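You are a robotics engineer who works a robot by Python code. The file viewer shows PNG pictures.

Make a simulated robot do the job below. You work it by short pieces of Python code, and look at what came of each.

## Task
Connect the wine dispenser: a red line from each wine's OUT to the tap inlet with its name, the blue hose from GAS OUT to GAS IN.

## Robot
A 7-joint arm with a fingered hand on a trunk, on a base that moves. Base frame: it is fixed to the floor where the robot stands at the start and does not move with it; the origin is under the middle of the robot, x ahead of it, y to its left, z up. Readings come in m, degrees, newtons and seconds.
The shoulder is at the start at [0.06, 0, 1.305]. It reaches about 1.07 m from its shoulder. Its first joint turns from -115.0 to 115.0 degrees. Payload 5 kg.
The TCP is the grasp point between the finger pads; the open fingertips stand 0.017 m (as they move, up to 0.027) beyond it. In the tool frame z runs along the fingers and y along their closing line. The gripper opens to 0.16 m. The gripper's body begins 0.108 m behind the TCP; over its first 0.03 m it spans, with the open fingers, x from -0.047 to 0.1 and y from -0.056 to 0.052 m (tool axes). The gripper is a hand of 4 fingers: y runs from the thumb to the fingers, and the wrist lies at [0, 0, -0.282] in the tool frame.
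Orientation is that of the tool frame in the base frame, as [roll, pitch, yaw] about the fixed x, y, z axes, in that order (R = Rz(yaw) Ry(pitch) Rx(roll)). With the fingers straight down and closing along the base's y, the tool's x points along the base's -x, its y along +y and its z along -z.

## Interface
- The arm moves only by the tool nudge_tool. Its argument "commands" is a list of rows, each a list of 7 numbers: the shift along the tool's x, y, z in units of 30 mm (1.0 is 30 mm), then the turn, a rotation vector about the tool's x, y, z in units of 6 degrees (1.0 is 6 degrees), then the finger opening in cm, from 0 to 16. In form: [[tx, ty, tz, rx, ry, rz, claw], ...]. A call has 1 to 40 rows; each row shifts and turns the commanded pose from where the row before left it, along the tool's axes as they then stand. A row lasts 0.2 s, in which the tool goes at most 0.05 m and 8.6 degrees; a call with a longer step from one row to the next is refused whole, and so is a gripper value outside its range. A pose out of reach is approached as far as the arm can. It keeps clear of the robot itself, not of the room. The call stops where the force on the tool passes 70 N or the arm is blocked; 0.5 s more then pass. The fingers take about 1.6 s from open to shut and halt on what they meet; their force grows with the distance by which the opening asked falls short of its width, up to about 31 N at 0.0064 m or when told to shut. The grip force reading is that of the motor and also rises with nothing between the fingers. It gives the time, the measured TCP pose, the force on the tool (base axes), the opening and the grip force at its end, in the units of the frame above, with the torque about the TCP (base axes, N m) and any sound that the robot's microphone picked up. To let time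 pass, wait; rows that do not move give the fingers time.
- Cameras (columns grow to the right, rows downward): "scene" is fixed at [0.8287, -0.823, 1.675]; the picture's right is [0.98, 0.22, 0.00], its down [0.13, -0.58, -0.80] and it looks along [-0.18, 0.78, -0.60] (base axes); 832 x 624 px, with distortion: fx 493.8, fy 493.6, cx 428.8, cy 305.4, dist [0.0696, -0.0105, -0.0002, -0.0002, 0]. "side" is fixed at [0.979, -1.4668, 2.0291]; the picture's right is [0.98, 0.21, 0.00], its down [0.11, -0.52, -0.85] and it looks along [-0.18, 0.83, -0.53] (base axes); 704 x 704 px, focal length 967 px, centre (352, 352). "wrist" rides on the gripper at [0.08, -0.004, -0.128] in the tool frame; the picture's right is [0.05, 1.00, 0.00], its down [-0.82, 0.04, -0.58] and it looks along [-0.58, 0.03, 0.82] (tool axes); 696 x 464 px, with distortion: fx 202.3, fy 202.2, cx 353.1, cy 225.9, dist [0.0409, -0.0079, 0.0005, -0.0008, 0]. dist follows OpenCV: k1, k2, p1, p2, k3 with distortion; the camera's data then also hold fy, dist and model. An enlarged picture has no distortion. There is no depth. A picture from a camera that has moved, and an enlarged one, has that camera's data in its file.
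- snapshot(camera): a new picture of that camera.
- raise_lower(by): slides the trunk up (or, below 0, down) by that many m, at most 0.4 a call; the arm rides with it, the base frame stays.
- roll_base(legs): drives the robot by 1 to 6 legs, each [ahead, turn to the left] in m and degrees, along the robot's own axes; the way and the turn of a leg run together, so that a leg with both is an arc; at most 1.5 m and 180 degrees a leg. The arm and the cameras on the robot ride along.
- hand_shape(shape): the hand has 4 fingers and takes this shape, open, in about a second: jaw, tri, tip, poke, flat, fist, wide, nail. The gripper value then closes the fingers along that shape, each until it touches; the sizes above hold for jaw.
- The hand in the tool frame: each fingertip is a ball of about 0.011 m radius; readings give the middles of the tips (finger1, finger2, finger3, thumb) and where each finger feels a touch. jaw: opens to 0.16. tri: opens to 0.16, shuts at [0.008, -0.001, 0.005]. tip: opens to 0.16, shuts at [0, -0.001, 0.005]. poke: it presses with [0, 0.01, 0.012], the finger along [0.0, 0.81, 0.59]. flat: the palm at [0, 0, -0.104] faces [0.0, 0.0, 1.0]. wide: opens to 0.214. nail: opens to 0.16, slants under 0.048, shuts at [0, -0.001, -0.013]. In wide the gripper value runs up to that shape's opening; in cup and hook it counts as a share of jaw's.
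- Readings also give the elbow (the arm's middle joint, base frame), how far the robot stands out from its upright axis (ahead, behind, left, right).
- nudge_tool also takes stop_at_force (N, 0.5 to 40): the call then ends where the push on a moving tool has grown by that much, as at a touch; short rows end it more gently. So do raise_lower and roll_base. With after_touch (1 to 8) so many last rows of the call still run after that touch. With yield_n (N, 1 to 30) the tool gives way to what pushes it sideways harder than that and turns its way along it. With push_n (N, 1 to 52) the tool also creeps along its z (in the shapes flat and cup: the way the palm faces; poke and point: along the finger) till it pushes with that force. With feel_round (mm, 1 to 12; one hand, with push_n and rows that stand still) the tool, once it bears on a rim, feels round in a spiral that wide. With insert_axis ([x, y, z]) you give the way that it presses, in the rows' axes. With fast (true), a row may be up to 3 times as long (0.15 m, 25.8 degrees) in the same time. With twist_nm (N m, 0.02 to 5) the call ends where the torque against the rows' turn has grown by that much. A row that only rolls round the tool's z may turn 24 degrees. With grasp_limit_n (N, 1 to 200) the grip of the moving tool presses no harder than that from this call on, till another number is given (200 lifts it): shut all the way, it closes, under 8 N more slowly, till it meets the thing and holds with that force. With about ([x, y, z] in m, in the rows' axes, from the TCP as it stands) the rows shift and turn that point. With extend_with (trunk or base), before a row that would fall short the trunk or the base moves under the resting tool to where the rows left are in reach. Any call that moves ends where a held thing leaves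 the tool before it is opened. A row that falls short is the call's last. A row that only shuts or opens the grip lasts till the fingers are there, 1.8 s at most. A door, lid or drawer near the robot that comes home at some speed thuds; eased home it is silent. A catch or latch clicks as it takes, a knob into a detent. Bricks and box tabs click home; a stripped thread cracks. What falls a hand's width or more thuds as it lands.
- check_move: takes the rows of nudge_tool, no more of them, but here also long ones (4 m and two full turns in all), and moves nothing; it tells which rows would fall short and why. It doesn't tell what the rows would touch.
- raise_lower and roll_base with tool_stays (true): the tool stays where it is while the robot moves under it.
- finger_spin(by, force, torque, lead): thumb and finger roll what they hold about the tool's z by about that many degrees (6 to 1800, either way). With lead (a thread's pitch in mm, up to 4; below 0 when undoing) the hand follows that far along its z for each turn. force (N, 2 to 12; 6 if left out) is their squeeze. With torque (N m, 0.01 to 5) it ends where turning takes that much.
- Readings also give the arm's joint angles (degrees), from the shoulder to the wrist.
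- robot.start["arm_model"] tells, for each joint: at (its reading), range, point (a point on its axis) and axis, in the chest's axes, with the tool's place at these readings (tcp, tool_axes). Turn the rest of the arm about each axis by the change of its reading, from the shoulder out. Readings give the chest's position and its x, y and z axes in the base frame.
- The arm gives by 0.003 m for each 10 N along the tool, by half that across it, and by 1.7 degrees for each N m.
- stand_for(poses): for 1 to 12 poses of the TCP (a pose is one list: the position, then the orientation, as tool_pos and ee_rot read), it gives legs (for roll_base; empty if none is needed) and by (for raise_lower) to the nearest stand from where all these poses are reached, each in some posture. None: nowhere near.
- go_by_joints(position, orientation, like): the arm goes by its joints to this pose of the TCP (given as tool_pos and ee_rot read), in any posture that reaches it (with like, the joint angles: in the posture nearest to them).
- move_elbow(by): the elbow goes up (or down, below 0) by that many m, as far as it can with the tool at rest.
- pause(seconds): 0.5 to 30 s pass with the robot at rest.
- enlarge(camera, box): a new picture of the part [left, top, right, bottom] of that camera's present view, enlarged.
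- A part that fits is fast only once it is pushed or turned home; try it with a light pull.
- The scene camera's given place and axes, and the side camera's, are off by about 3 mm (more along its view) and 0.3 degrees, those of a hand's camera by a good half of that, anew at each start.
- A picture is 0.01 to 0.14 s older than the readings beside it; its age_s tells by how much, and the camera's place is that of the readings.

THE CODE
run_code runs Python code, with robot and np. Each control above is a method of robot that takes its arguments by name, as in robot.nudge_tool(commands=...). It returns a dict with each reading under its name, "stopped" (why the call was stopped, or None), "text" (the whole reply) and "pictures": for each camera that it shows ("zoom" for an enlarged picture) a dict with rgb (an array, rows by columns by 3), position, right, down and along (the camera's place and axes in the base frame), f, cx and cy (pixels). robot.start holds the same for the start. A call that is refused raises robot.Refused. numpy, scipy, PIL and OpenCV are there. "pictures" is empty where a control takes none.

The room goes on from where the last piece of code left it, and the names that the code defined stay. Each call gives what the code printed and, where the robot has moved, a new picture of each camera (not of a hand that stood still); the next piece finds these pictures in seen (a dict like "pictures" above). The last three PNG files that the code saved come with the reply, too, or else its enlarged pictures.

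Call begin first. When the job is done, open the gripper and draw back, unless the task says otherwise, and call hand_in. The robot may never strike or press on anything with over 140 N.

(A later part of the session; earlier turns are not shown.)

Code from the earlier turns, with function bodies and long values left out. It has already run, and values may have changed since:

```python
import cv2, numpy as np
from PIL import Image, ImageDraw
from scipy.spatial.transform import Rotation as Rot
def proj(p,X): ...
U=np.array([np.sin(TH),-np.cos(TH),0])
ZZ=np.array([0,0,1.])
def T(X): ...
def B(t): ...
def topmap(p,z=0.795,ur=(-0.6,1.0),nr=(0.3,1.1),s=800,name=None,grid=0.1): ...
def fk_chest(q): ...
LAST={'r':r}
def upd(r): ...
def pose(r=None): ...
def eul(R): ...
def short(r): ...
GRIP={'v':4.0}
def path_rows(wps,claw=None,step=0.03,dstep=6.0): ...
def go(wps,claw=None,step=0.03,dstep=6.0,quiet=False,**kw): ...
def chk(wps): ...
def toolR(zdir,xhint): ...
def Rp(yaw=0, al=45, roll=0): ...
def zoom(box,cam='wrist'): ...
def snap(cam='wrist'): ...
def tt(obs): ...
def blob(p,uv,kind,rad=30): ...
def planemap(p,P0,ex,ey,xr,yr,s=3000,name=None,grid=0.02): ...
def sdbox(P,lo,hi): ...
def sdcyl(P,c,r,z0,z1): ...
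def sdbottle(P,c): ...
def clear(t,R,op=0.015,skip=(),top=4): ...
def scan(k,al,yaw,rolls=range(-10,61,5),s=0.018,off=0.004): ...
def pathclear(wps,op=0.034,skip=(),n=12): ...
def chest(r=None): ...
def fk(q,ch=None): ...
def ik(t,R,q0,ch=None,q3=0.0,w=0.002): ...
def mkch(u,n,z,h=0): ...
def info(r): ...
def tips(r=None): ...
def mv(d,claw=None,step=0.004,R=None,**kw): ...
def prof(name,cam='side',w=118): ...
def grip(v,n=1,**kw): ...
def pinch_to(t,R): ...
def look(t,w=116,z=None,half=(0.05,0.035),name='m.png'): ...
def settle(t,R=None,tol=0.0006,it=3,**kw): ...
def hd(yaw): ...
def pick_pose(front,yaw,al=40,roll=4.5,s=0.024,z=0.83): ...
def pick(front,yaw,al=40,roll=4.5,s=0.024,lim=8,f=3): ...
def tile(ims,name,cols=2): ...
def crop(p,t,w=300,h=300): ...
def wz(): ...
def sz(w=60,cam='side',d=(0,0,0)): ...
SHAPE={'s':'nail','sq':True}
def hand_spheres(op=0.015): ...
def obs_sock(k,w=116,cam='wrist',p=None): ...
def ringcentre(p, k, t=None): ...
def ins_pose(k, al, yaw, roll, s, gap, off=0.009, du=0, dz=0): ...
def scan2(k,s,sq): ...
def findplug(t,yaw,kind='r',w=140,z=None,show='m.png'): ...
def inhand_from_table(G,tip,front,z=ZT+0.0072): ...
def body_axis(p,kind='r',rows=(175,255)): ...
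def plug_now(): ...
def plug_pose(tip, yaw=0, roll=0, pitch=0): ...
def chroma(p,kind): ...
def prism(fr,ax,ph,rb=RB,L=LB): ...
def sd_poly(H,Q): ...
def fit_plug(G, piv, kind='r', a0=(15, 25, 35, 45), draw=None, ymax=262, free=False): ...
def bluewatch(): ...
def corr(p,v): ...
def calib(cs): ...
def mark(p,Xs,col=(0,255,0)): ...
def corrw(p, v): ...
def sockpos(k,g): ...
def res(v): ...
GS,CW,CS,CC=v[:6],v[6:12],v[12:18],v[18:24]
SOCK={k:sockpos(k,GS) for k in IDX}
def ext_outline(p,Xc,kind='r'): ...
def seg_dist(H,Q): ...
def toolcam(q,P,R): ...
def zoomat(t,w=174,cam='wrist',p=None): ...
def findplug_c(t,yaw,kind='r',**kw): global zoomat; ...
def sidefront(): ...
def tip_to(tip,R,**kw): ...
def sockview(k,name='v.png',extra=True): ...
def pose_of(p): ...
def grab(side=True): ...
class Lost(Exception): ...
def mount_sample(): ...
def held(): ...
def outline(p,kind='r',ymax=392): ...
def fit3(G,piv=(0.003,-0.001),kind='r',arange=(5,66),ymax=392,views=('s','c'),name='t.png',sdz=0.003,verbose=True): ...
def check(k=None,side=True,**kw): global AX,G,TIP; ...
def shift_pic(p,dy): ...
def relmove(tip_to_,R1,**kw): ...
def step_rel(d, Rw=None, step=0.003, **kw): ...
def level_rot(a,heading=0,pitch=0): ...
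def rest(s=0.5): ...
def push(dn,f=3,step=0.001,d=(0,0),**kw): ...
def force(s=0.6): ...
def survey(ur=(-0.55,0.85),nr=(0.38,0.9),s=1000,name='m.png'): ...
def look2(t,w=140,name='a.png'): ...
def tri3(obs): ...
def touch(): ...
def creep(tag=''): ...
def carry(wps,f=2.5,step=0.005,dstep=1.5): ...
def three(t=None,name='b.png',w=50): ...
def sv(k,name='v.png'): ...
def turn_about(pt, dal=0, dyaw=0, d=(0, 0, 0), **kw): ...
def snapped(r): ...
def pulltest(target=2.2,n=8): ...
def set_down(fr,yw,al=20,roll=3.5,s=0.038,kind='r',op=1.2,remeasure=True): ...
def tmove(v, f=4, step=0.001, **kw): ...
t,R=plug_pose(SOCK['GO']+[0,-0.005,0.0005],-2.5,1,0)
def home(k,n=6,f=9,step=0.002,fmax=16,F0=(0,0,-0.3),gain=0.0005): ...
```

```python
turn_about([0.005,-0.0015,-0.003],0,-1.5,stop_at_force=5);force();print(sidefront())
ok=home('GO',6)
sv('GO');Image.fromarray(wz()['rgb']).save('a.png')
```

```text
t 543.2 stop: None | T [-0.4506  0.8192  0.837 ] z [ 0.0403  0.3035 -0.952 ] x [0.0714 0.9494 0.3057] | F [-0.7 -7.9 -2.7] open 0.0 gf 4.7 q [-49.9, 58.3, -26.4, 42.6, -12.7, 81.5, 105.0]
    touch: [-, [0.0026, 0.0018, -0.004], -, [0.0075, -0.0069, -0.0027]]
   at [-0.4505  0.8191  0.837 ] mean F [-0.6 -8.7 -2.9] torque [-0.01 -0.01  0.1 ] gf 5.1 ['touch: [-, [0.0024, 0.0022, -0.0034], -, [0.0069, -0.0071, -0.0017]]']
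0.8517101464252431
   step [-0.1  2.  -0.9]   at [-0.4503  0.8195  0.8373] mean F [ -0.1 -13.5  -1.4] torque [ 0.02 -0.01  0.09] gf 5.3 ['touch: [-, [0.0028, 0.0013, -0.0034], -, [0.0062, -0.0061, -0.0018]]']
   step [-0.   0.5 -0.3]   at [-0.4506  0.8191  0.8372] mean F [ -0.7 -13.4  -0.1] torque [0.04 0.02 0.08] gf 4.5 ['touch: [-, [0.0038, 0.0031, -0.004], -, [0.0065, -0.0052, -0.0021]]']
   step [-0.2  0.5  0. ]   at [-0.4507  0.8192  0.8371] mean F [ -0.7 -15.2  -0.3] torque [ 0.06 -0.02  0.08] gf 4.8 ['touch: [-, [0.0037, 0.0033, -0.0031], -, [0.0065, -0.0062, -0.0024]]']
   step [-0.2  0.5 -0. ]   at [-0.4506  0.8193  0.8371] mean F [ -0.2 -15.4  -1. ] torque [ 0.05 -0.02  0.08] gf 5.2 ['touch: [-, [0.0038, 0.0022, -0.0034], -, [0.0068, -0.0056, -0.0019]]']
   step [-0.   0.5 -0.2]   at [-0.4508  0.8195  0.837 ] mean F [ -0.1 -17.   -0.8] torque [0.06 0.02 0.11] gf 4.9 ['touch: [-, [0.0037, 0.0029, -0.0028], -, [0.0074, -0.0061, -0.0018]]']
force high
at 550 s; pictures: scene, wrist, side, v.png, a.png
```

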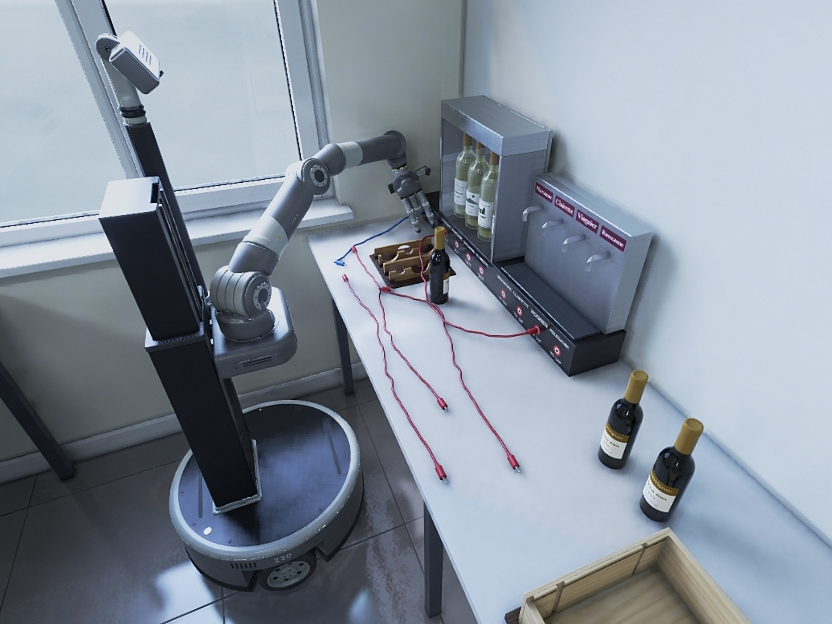

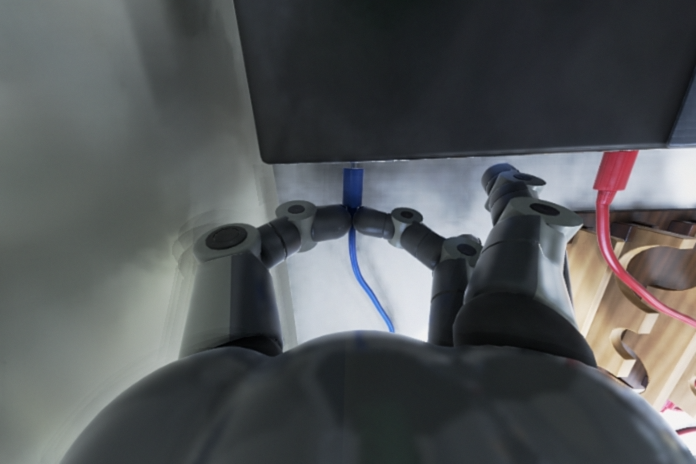

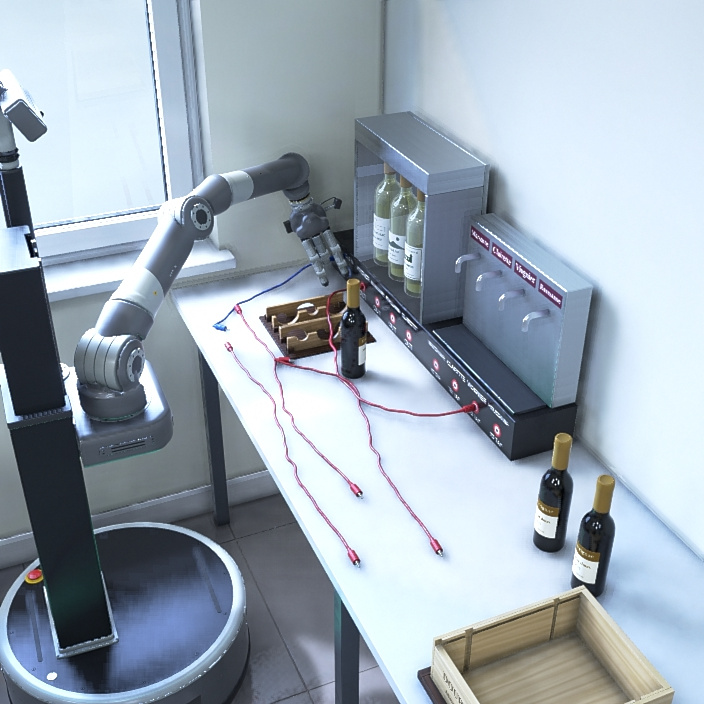

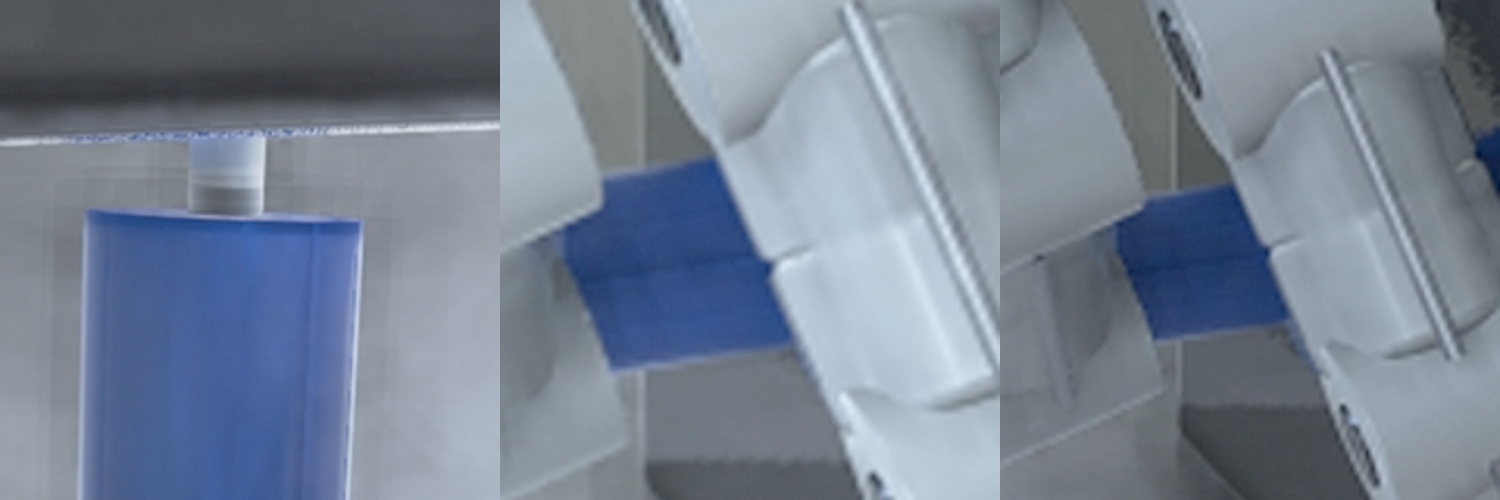

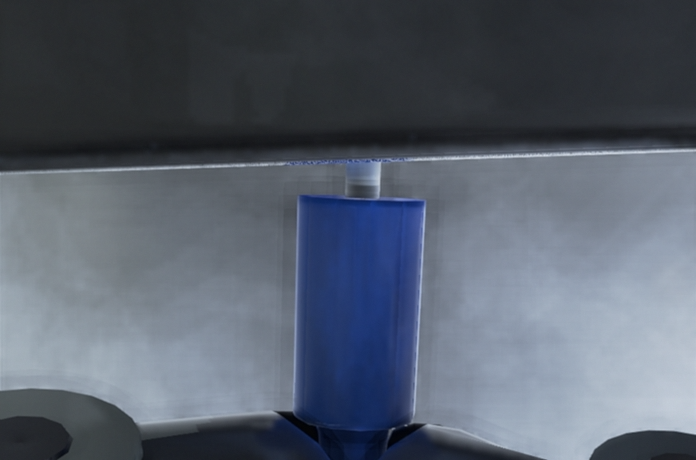

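```python
tmove([0,-0.004,0],30);force()
P,R=pose()
def cmd_turn(pt,dal=0,dyaw=0,d=(0,0,0),f=8,n=3):
    # as turn_about, but relative to the commanded pose
    P,R=pose();Rw=Rot.from_rotvec(ZZ*np.radians(dyaw)).as_matrix()@Rot.from_rotvec(U*np.radians(dal)).as_matrix()
    rv=np.degrees(Rot.from_matrix(R.T@Rw@R).as_rotvec())/6/n;w=R.T@B(np.array(d,float))/0.03/n
    r=upd(robot.nudge_tool(commands=[[float(x) for x in w]+[float(x) for x in rv]+[GRIP['v']]]*n,about=list(pt),stop_at_force=f))
    if r['stopped']: short(r)
    return r
cmd_turn([0.005,-0.0015,-0.003],0,2,d=(0.001,0,0));force();print(sidefront())
Image.fromarray(wz()['rgb']).save('b.png')
ok=home('GO',4)
sv('GO');Image.fromarray(wz()['rgb']).save('a.png')
```

```text
at [-0.4491  0.8204  0.8359] mean F [-1.6 -9.6 -0.4] torque [ 0.03 -0.03  0.08] gf 5.4 ['touch: [-, [0.0024, 0.0021, -0.004], -, [0.0072, -0.0072, -0.0019]]']
   at [-0.4485  0.8205  0.8363] mean F [-1.1 -7.1 -0.6] torque [-0.01 -0.01  0.09] gf 4.5 ['touch: [-, [0.0026, 0.0023, -0.0041], -, [0.0078, -0.0062, -0.0021]]']
0.8561218185918449
   step [-0.3  2.  -0. ]   at [-0.4491  0.8208  0.8363] mean F [  0.3 -12.4  -0.7] torque [0.01 0.   0.06] gf 5.1 ['touch: [-, [0.003, 0.0026, -0.0033], -, [0.0073, -0.0055, -0.0013]]']
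   step [ 0.  2. -0.]   at [-0.4504  0.822   0.8369] mean F [ -1.1 -10.6  -0.9] torque [ 0.05 -0.03  0.05] gf 5.2 ['touch: [-, [0.003, 0.002, -0.0036], -, [0.0067, -0.0059, -0.002]]']
   step [-0.4  2.  -0.1]   at [-0.4493  0.8234  0.8348] mean F [ -0.4 -11.5  -0.7] torque [ 0.07 -0.04 -0.08] gf 5.2 ['touch: [[0.0384, 0.0991, 0.0053], [0.004, 0.003, -0.0029], -, [0.0076, -0.0058, -0.0013]]']
SNAP
at 559 s; pictures: scene, wrist, side, b.png, v.png, a.png
```

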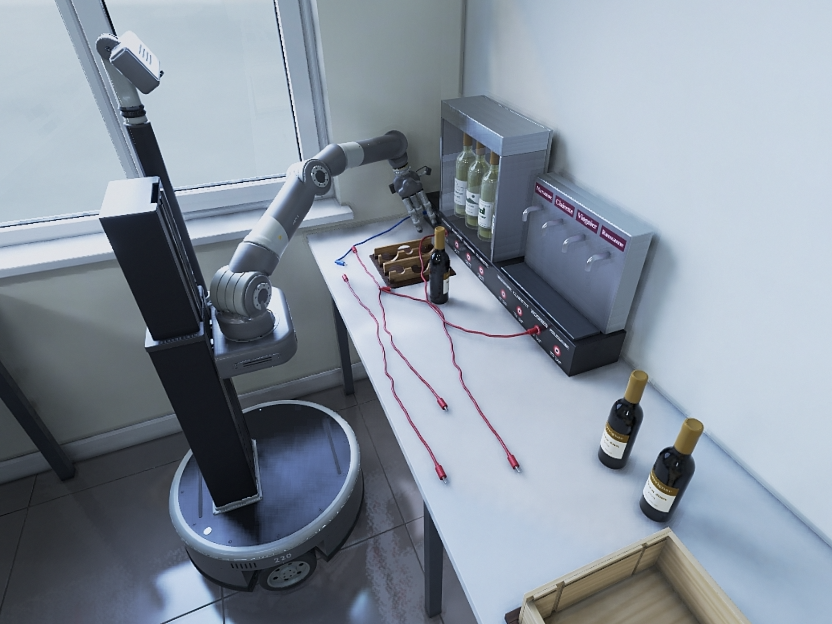

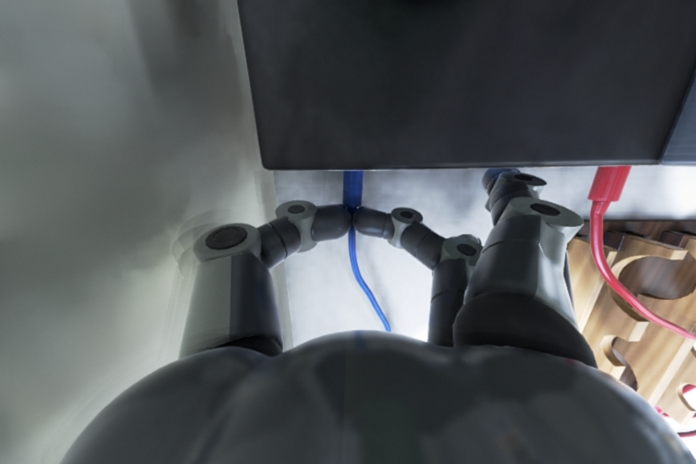

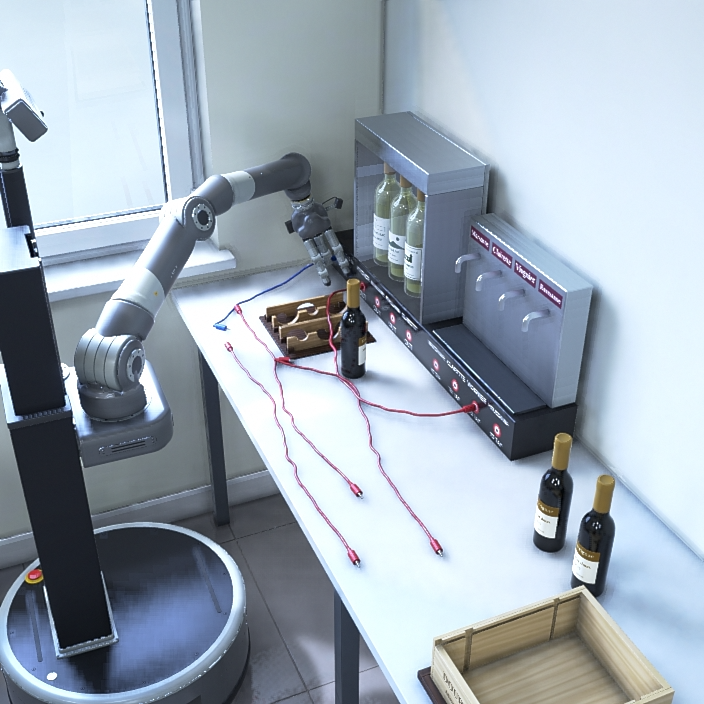

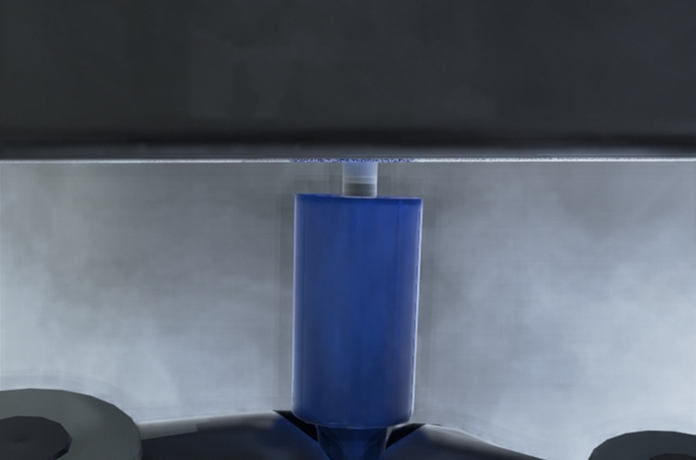

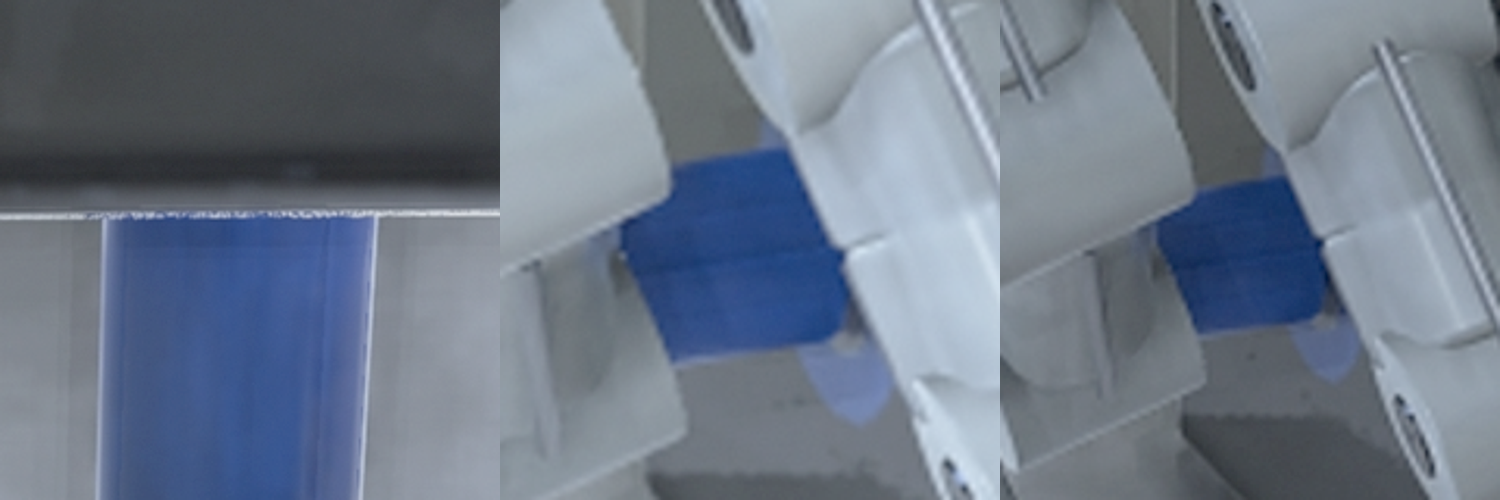

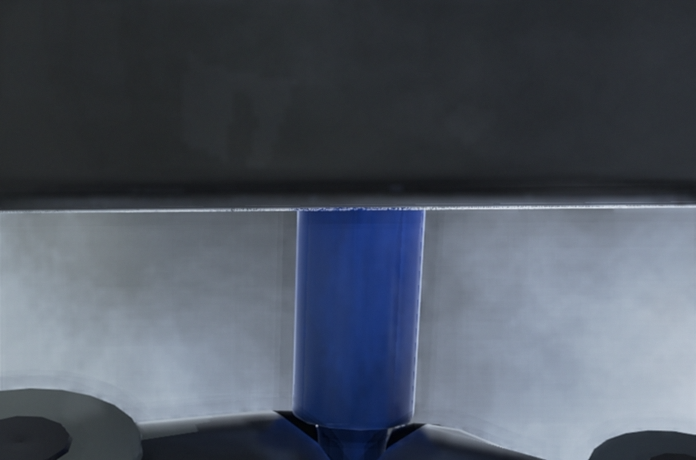

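```python
pulltest(1.5);Image.fromarray(wz()['rgb']).save('a.png')
grip(1.1,3);SHAPE['sq']=False
P,R=pose();t0=T(P)
wps=[(t0+[0.001,-0.004,0.015],R),(t0+[0.02,-0.03,0.06],R),([-0.36,0.62,0.92],Rp(-5,15,2))]
pathclear(wps,0.011)
go(wps[:2],step=0.004,stop_at_force=3)
sv('GO','v.png')
if not LAST['r']['stopped']: go(wps[2:]+[([-0.30,0.47,0.90],Rp(-30,12,2))],step=0.02,dstep=4)
info(LAST['r'])
p=corrw(snap('wrist'),CW)
topmap(p,z=0.803,ur=(-0.5,-0.1),nr=(0.38,0.68),s=3000,name='b.png',grid=0.02)
```

```text
at [-0.4472  0.8214  0.8367] mean F [0.2 1.8 0.2] torque [-0.03 -0.02  0.03] gf 2.8 ['touch: [-, [0.0046, 0.0024, -0.0017], -, [0.007, -0.0067, -0.0008]]']
t 564.7 stop: None | T [-0.4483  0.8226  0.836 ] z [ 0.0318  0.3045 -0.952 ] x [0.0449 0.9511 0.3057] | F [ 0.5  0.4 -0.2] open 0.0112 gf 0.1 q [-49.6, 58.0, -25.9, 43.1, -12.5, 80.6, 103.5]
    mean force: [0.57, 0.2, -0.09]
clear [(3.2, 'wallL', 'thumb'), (4.2, 'wallL', 'thumb'), (23.2, 'wallL', 'thumb')]
t 568.8 stop: None | T [-0.4273  0.7905  0.8964] z [ 0.0318  0.3045 -0.952 ] x [0.0449 0.9511 0.3057] | F [ 0.7 -0.2  0.2] open 0.0112 gf 0.0 q [-52.8, 48.1, -27.2, 53.3, -14.0, 80.6, 102.5]
t 572.9 stop: None | T [-0.2996  0.4699  0.8986] z [ 0.1308  0.1688 -0.9769] x [0.4783 0.8524 0.2113] | F [ 0.1 -0.8 -0.3] open 0.0112 gf 0.0 q [-85.1, 5.0, -32.9, 114.8, -30.9, 72.0, 155.7]
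   elbow [-0.0566  0.1865  1.3289] chest [0.0022 0.1006 0.9462] head [0.0871, 0.0592, 33.9]
at 573 s; pictures: scene, wrist, side, a.png, v.png, b.png
```

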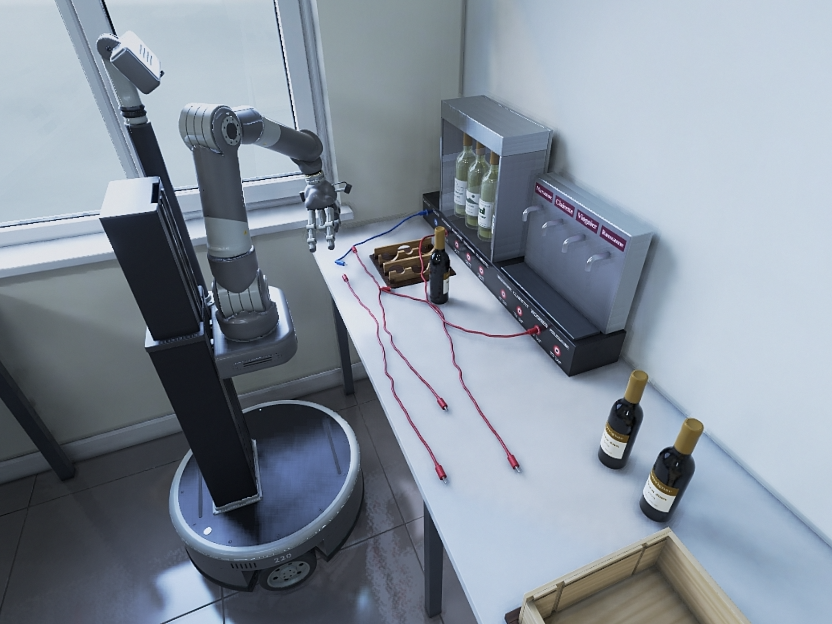

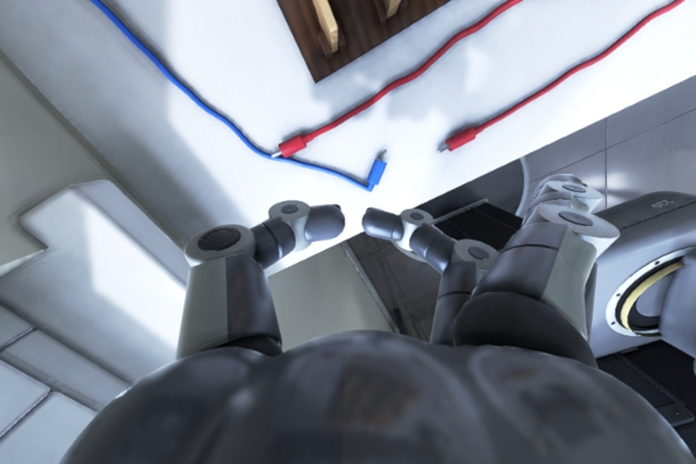

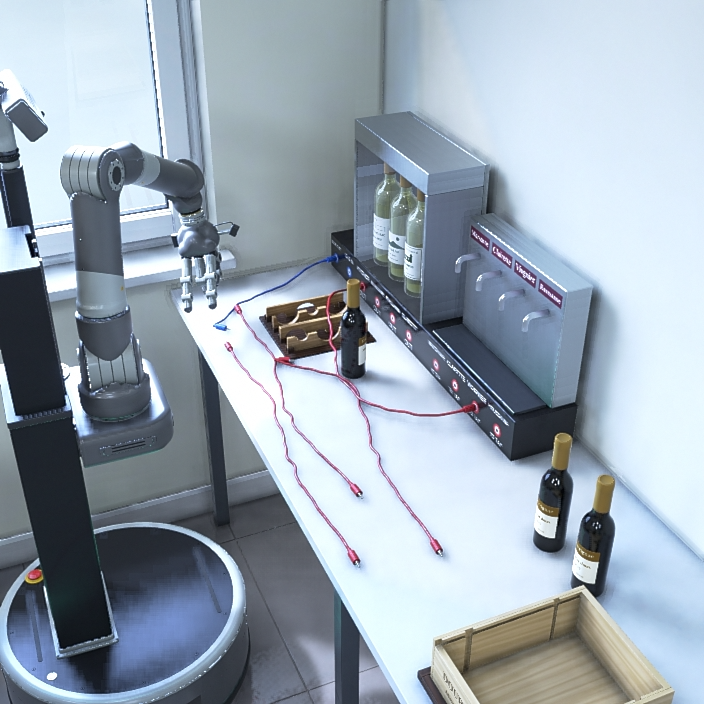

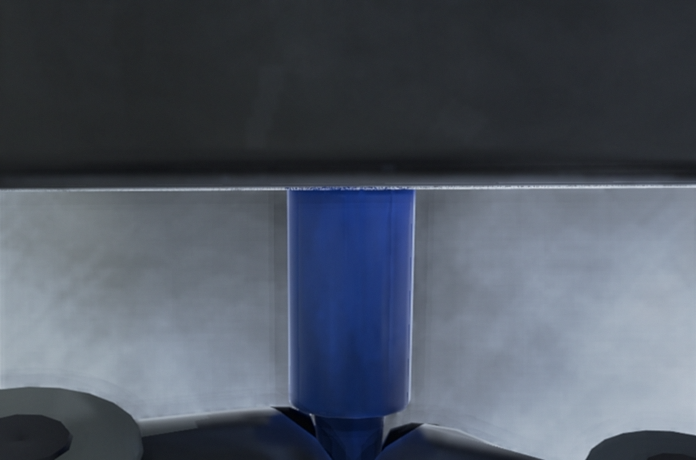

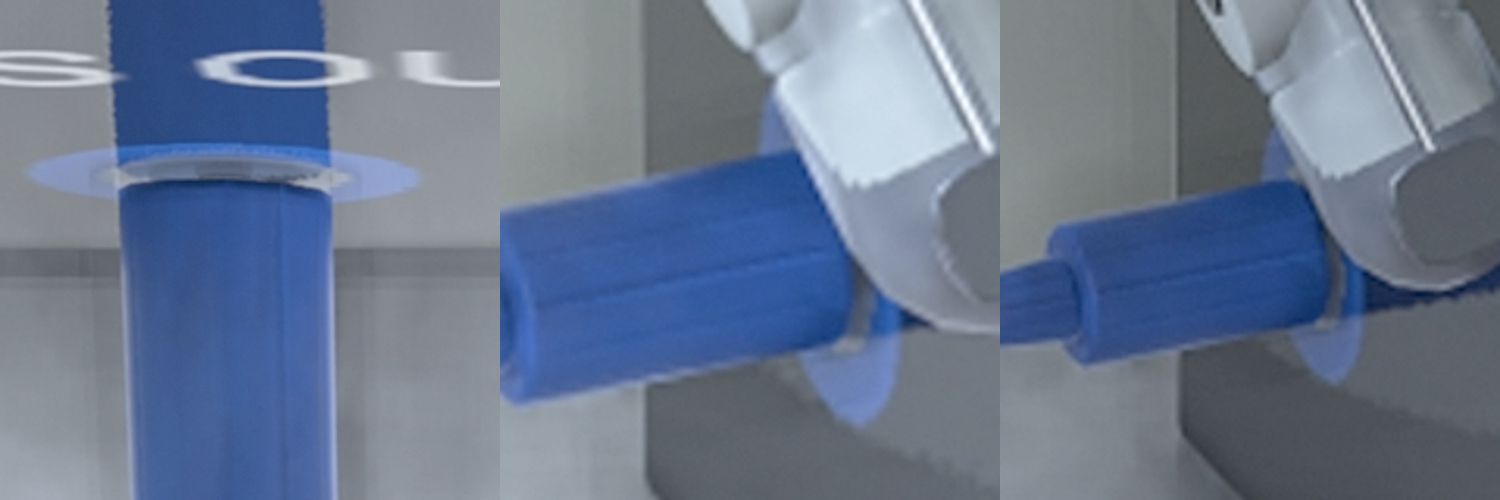

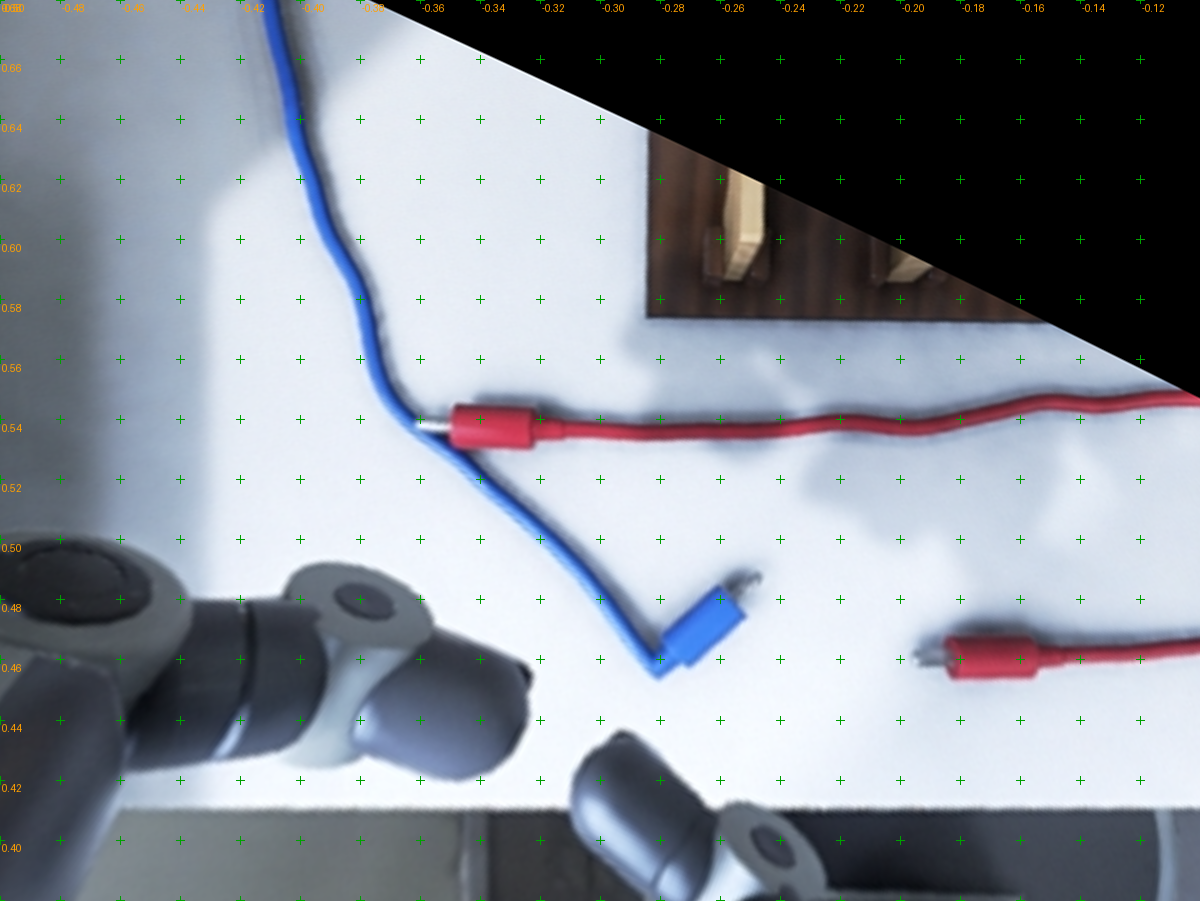

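```python
def sockzoom(keys,name='v.png'):
    ims=[]
    for cam,C,w in (('side',CS,60),('scene',CC,70)):
        for k in keys:
            q=corr(zoomat(SOCK[k]+[0,-0.005,0],w,cam),C);c0=proj(q,B(SOCK[k]+[0,-0.008,0]));h=q['f']/np.linalg.norm(q['position']-B(SOCK[k]))*0.022
            I=Image.fromarray(q['rgb']).crop((int(c0[0]-h),int(c0[1]-h),int(c0[0]+h),int(c0[1]+h))).resize((400,400),Image.BICUBIC)
            I=Image.fromarray((255*(np.array(I)/255.)**0.7).astype(np.uint8));ImageDraw.Draw(I).text((5,5),k,fill=(255,255,0));ims.append(I)
    tile(ims,name,len(keys))
sockzoom(['GO','GI','VO','VT'])
```

```text
at 573 s; pictures: v.png
```

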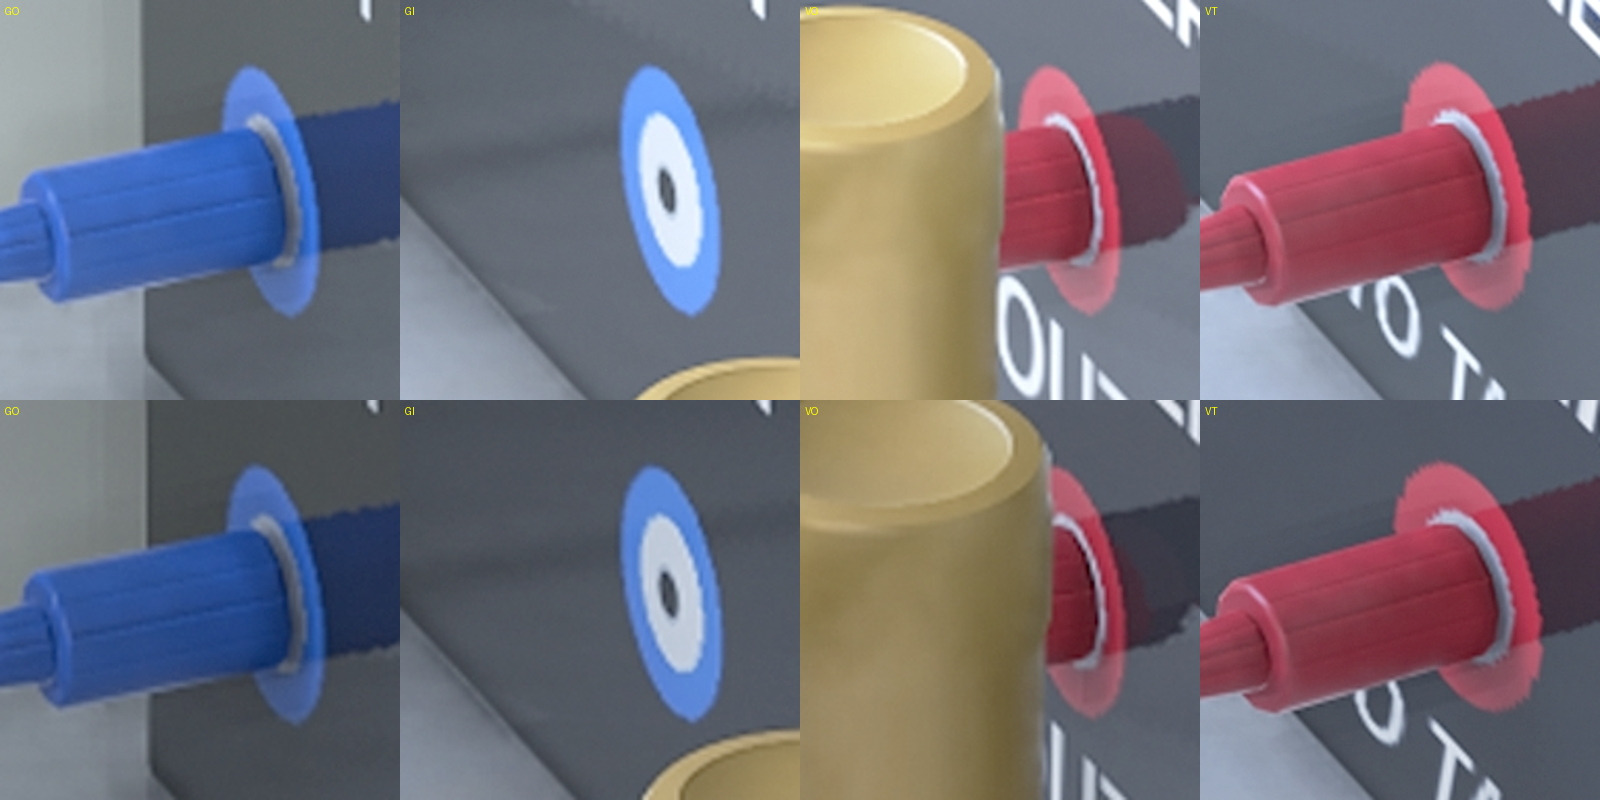

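```python
R=Rp(-3.5,18,0.5);t0=np.array([-0.448,0.8195,0.8358])
wps=[([-0.36,0.62,0.92],Rp(-5,15,2)),(t0+[0.02,-0.03,0.06],R),(t0+[0.001,-0.003,0.018],R)]
pathclear(wps+[(t0,R)],0.011);go(wps,step=0.02,dstep=4,quiet=True)
settle(t0+[0.0,-0.001,0.012],R,step=0.003,stop_at_force=3)
a_=zoom([273,140,429,244])
go([(t0,R)],step=0.002,stop_at_force=2.5)
b_=zoom([273,140,429,244]);tile([a_,b_],'a.png',2)
```

```text
clear [(76.9, 'board1', 'f3'), (23.8, 'wallL', 'thumb'), (4.8, 'wallL', 'thumb'), (3.8, 'wallL', 'thumb')]
t 580.1 stop: None | T [-0.4475  0.8194  0.8492] z [ 0.0301  0.3094 -0.9504] x [0.0547 0.9489 0.3107] | F [-0.2  0.6 -0.4] open 0.0112 gf 0.0 q [-50.1, 56.7, -26.4, 43.9, -12.5, 81.0, 103.8]
t 581.9 stop: None | T [-0.4469  0.8186  0.8347] z [ 0.0283  0.3095 -0.9505] x [0.0547 0.9489 0.3107] | F [0.3 0.6 0.2] open 0.0112 gf 0.1 q [-50.3, 57.0, -26.1, 45.6, -11.7, 78.7, 104.8]
at 582 s; pictures: scene, wrist, side, a.png
```

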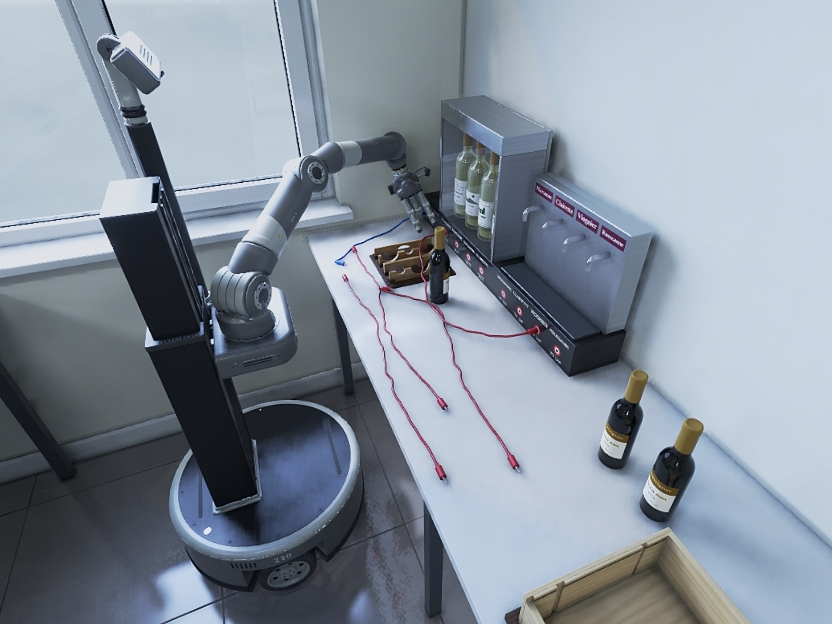

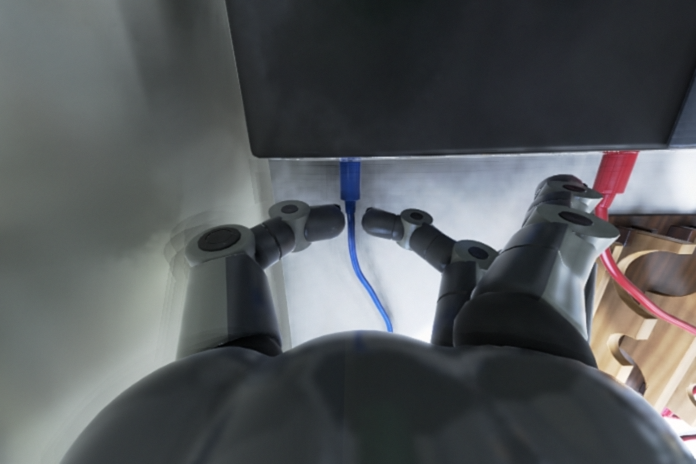

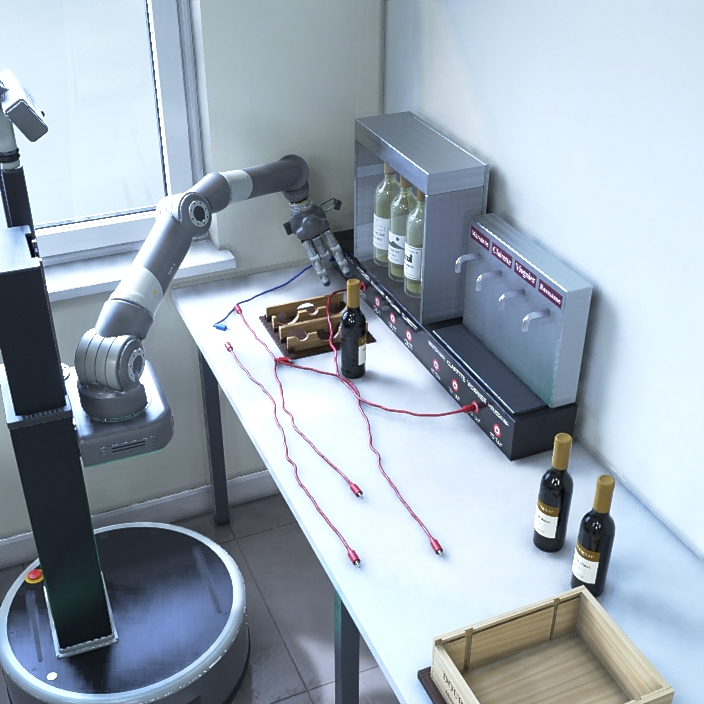

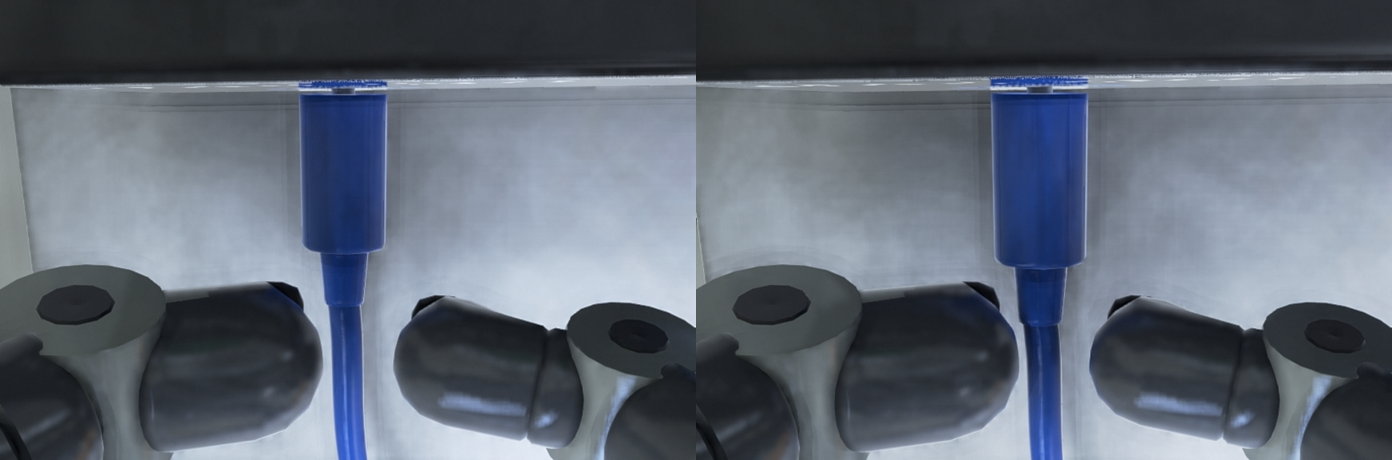

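```python
tmove([-0.001,0.002,0.0007],3)
grip(0,3,grasp_limit_n=4)
for i in range(5):
    tmove([0,0.002,0],9,step=0.0007);F=force()
    if -F[1]>11.5: break
a_=wz()
tmove([0,-0.005,0],30);force()
grip(1.1,3);tmove([0,-0.004,0.003],4)
b_=zoom([273,140,429,244]);tile([a_,b_],'a.png',2)
```

```text
t 584.3 stop: None | T [-0.4486  0.8212  0.836 ] z [ 0.0283  0.3095 -0.9505] x [0.0547 0.9489 0.3107] | F [ 0.4 -0.9  0.7] open 0.0002 gf 4.2 q [-49.9, 57.7, -26.1, 44.0, -11.9, 79.6, 104.4]
    mean force: [-0.34, -0.25, 0.25] | touch: [-, [0.0036, 0.0032, -0.0026], -, [0.0077, -0.0056, -0.0019]]
   at [-0.4502  0.8209  0.8345] mean F [ 0.3 -2.8  0.5] torque [-0.02  0.01  0.  ] gf 4.0 ['touch: [-, [0.0041, 0.0039, -0.0027], -, [0.0079, -0.0046, -0.0018]]']
   at [-0.4482  0.823   0.8361] mean F [-0.5 -4.5  0.1] torque [0.02 0.02 0.04] gf 4.1 ['touch: [-, [0.0041, 0.0032, -0.0022], -, [0.008, -0.0062, -0.0004]]']
   at [-0.4497  0.8239  0.8369] mean F [-0.7 -8.1 -0.1] torque [ 0.02 -0.02  0.07] gf 3.7 ['touch: [-, [0.0047, 0.0041, -0.002], -, [0.0073, -0.0059, -0.0011]]']
   at [-0.4517  0.8238  0.837 ] mean F [  0.7 -12.1   0.4] torque [0.01 0.01 0.04] gf 4.5 ['touch: [-, [0.0054, 0.0039, -0.002], -, [0.007, -0.0055, -0.0019]]']
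   at [-0.4497  0.824   0.8361] mean F [-0.4  0.7  0.7] torque [ 0.    0.   -0.04] gf 2.6 ['touch: [-, [0.004, 0.003, -0.0017], -, [0.0083, -0.0049, -0.0014]]']
t 594.2 stop: None | T [-0.4501  0.822   0.8359] z [ 0.0306  0.3094 -0.9504] x [0.0564 0.9488 0.3107] | F [ 0.3 -0.8  0.1] open 0.0095 gf 0.0 q [-49.8, 58.0, -26.2, 43.5, -12.0, 80.0, 104.3]
    mean force: [0.06, 0.06, 0.32]
at 596 s; pictures: scene, wrist, side, a.png
```

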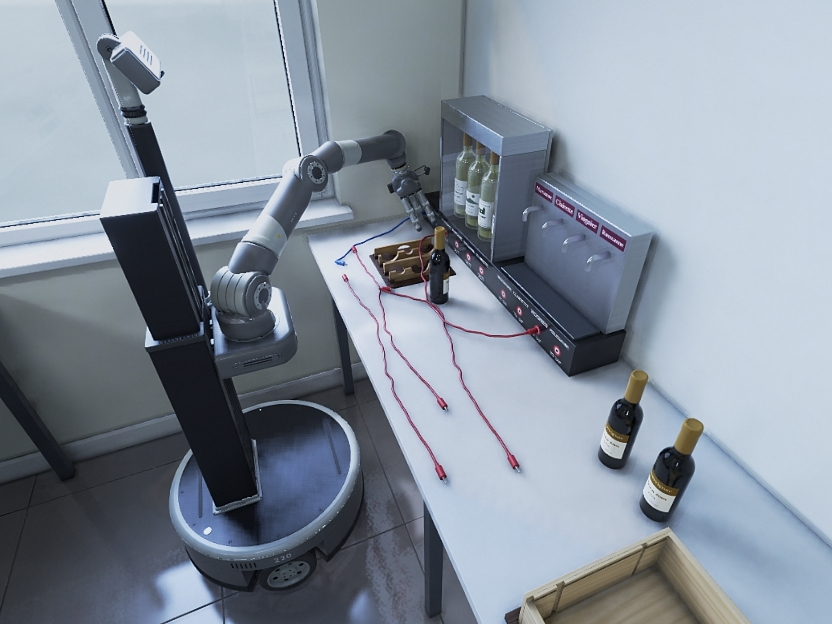

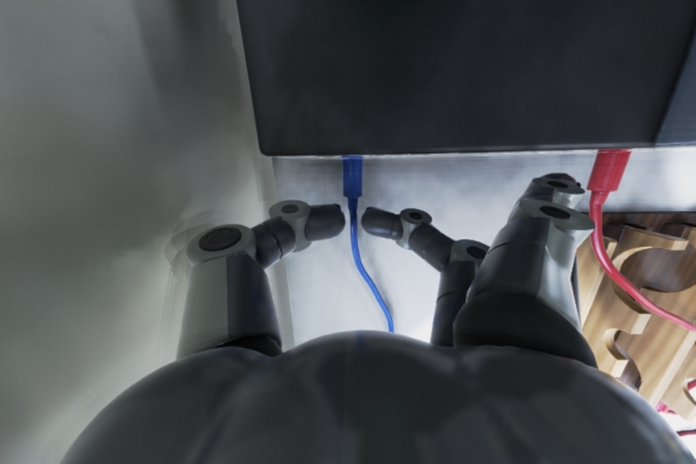

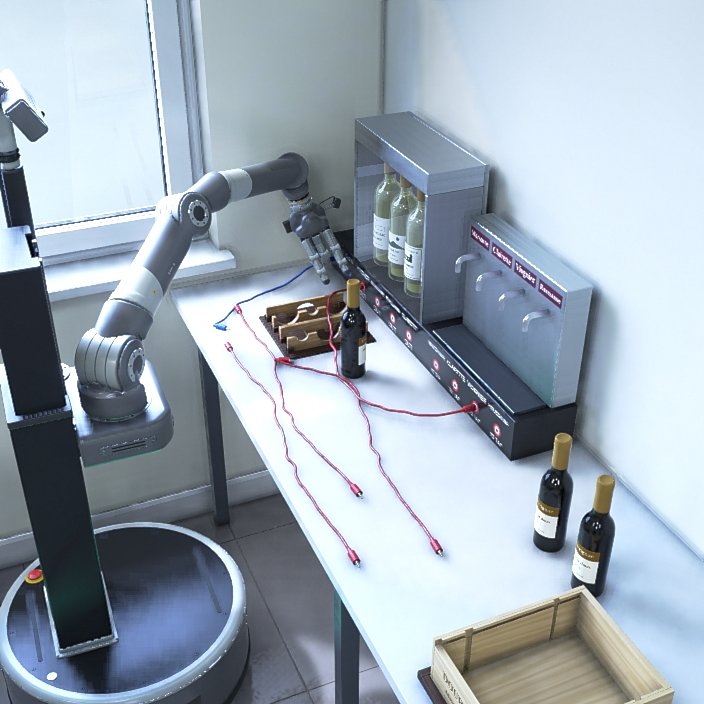

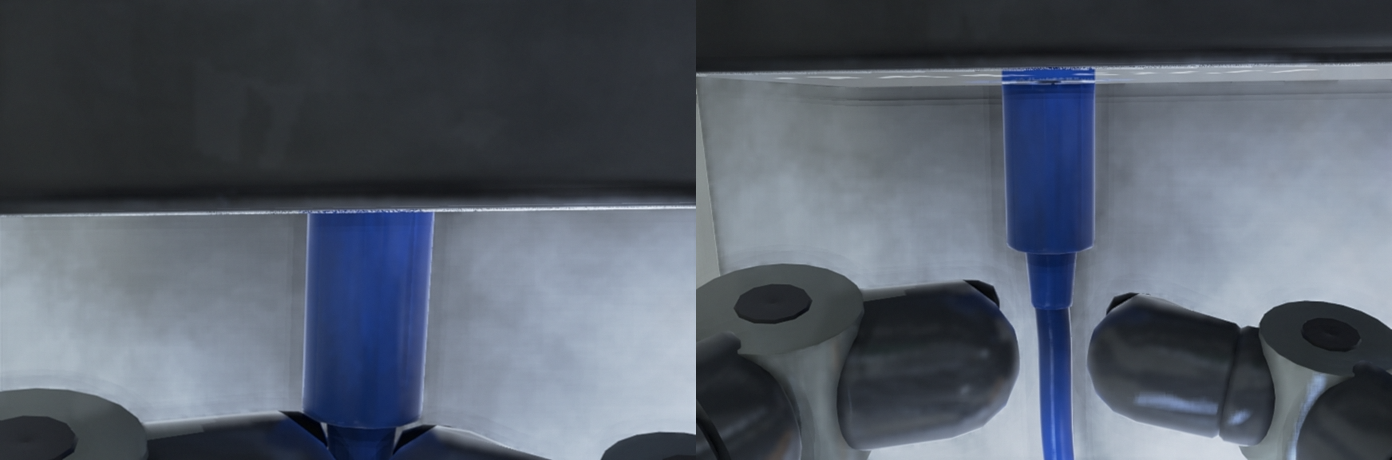

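```python
P,R=pose();t0=T(P)
go([(t0+[0.002,-0.004,0.015],R),(t0+[0.02,-0.03,0.06],R)],step=0.006,stop_at_force=3,quiet=True)
go([([-0.33,0.62,0.94],Rp(-5,12,2)),([-0.27,0.52,0.95],Rp(-15,10,2))],step=0.025,dstep=4);info(LAST['r'])
q0=np.array(LAST['r']['joint angles'])
poses=[([-0.28,0.457,0.87],Rp(-50,10,3)),([-0.28,0.457,0.803],Rp(-100,20,3)),([-0.28,0.52,0.86],Rp(-60,20,8)),([-0.33,0.66,0.87],Rp(-10,20,15)),([-0.3587,0.82,0.835],Rp(-3,20,22))]
for q3 in (-40,-20,0,20):
    q=q0.copy();q[4]+=180;q[5]*=-1;q[6]-=180;print('q3',q3)
    for t,R in poses:
        q,e=ik(t,R,q,q3=q3);print('   ',q.round(0),round(e,4))
```

```text
t 602.2 stop: None | T [-0.2704  0.5187  0.9487] z [ 0.075   0.16   -0.9843] x [0.2432 0.9543 0.1736] | F [-0.  -0.7 -0.2] open 0.0095 gf 0.0 q [-74.9, 1.9, -30.9, 109.6, -30.8, 76.8, 129.1]
   elbow [-0.036   0.1918  1.3326] chest [0.0025 0.1002 0.9473] head [0.0871, 0.0592, 33.9]
q3 -40
    [ -89.    8.  -40.  117. -165.  -72.   30.] 0.0
    [ -83.   26.  -40.  110. -150.  -80.   71.] 0.0
    [ -82.   23.  -40.  103. -159.  -83.   36.] 0.0
    [ -74.   34.  -40.   88. -164.  -73.  -22.] 0.0
    [ -56.   61.  -40.   47. -148.  -89.  -32.] 0.0
q3 -20
    [ -70.    6.  -20.  117. -168.  -73.   33.] 0.0
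    [ -67.   22.  -20.  110. -159.  -80.   79.] 0.0
    [ -66.   20.  -20.  103. -167.  -84.   43.] 0.0
    [ -61.   30.  -20.   88. -176.  -75.  -12.] 0.0
    [ -49.   57.  -20.   47. -166.  -90.  -25.] 0.0
q3 0
    [ -52.    6.    0.  117. -170.  -73.   36.] 0.0
    [ -50.   21.    0.  110. -165.  -81.   86.] 0.0
    [ -50.   19.    0.  103. -172.  -86.   49.] 0.0
    [-47.  29.   0.  88. 175. -78.  -4.] 0.0
    [-41.  56.   0.  47. 178. -93. -17.] 0.0
q3 20
    [ -33.    6.   20.  117. -172.  -74.   38.] 0.0
    [ -34.   22.   20.  110. -172.  -82.   93.] 0.0
    [ -33.   20.   20.  103. -177.  -88.   56.] 0.0
    [-32.  30.  20.  88. 167. -83.   5.] 0.0
    [-33.  57.  20.  47. 163. -99.  -9.] 0.0
at 602 s; pictures: scene, wrist, side
```

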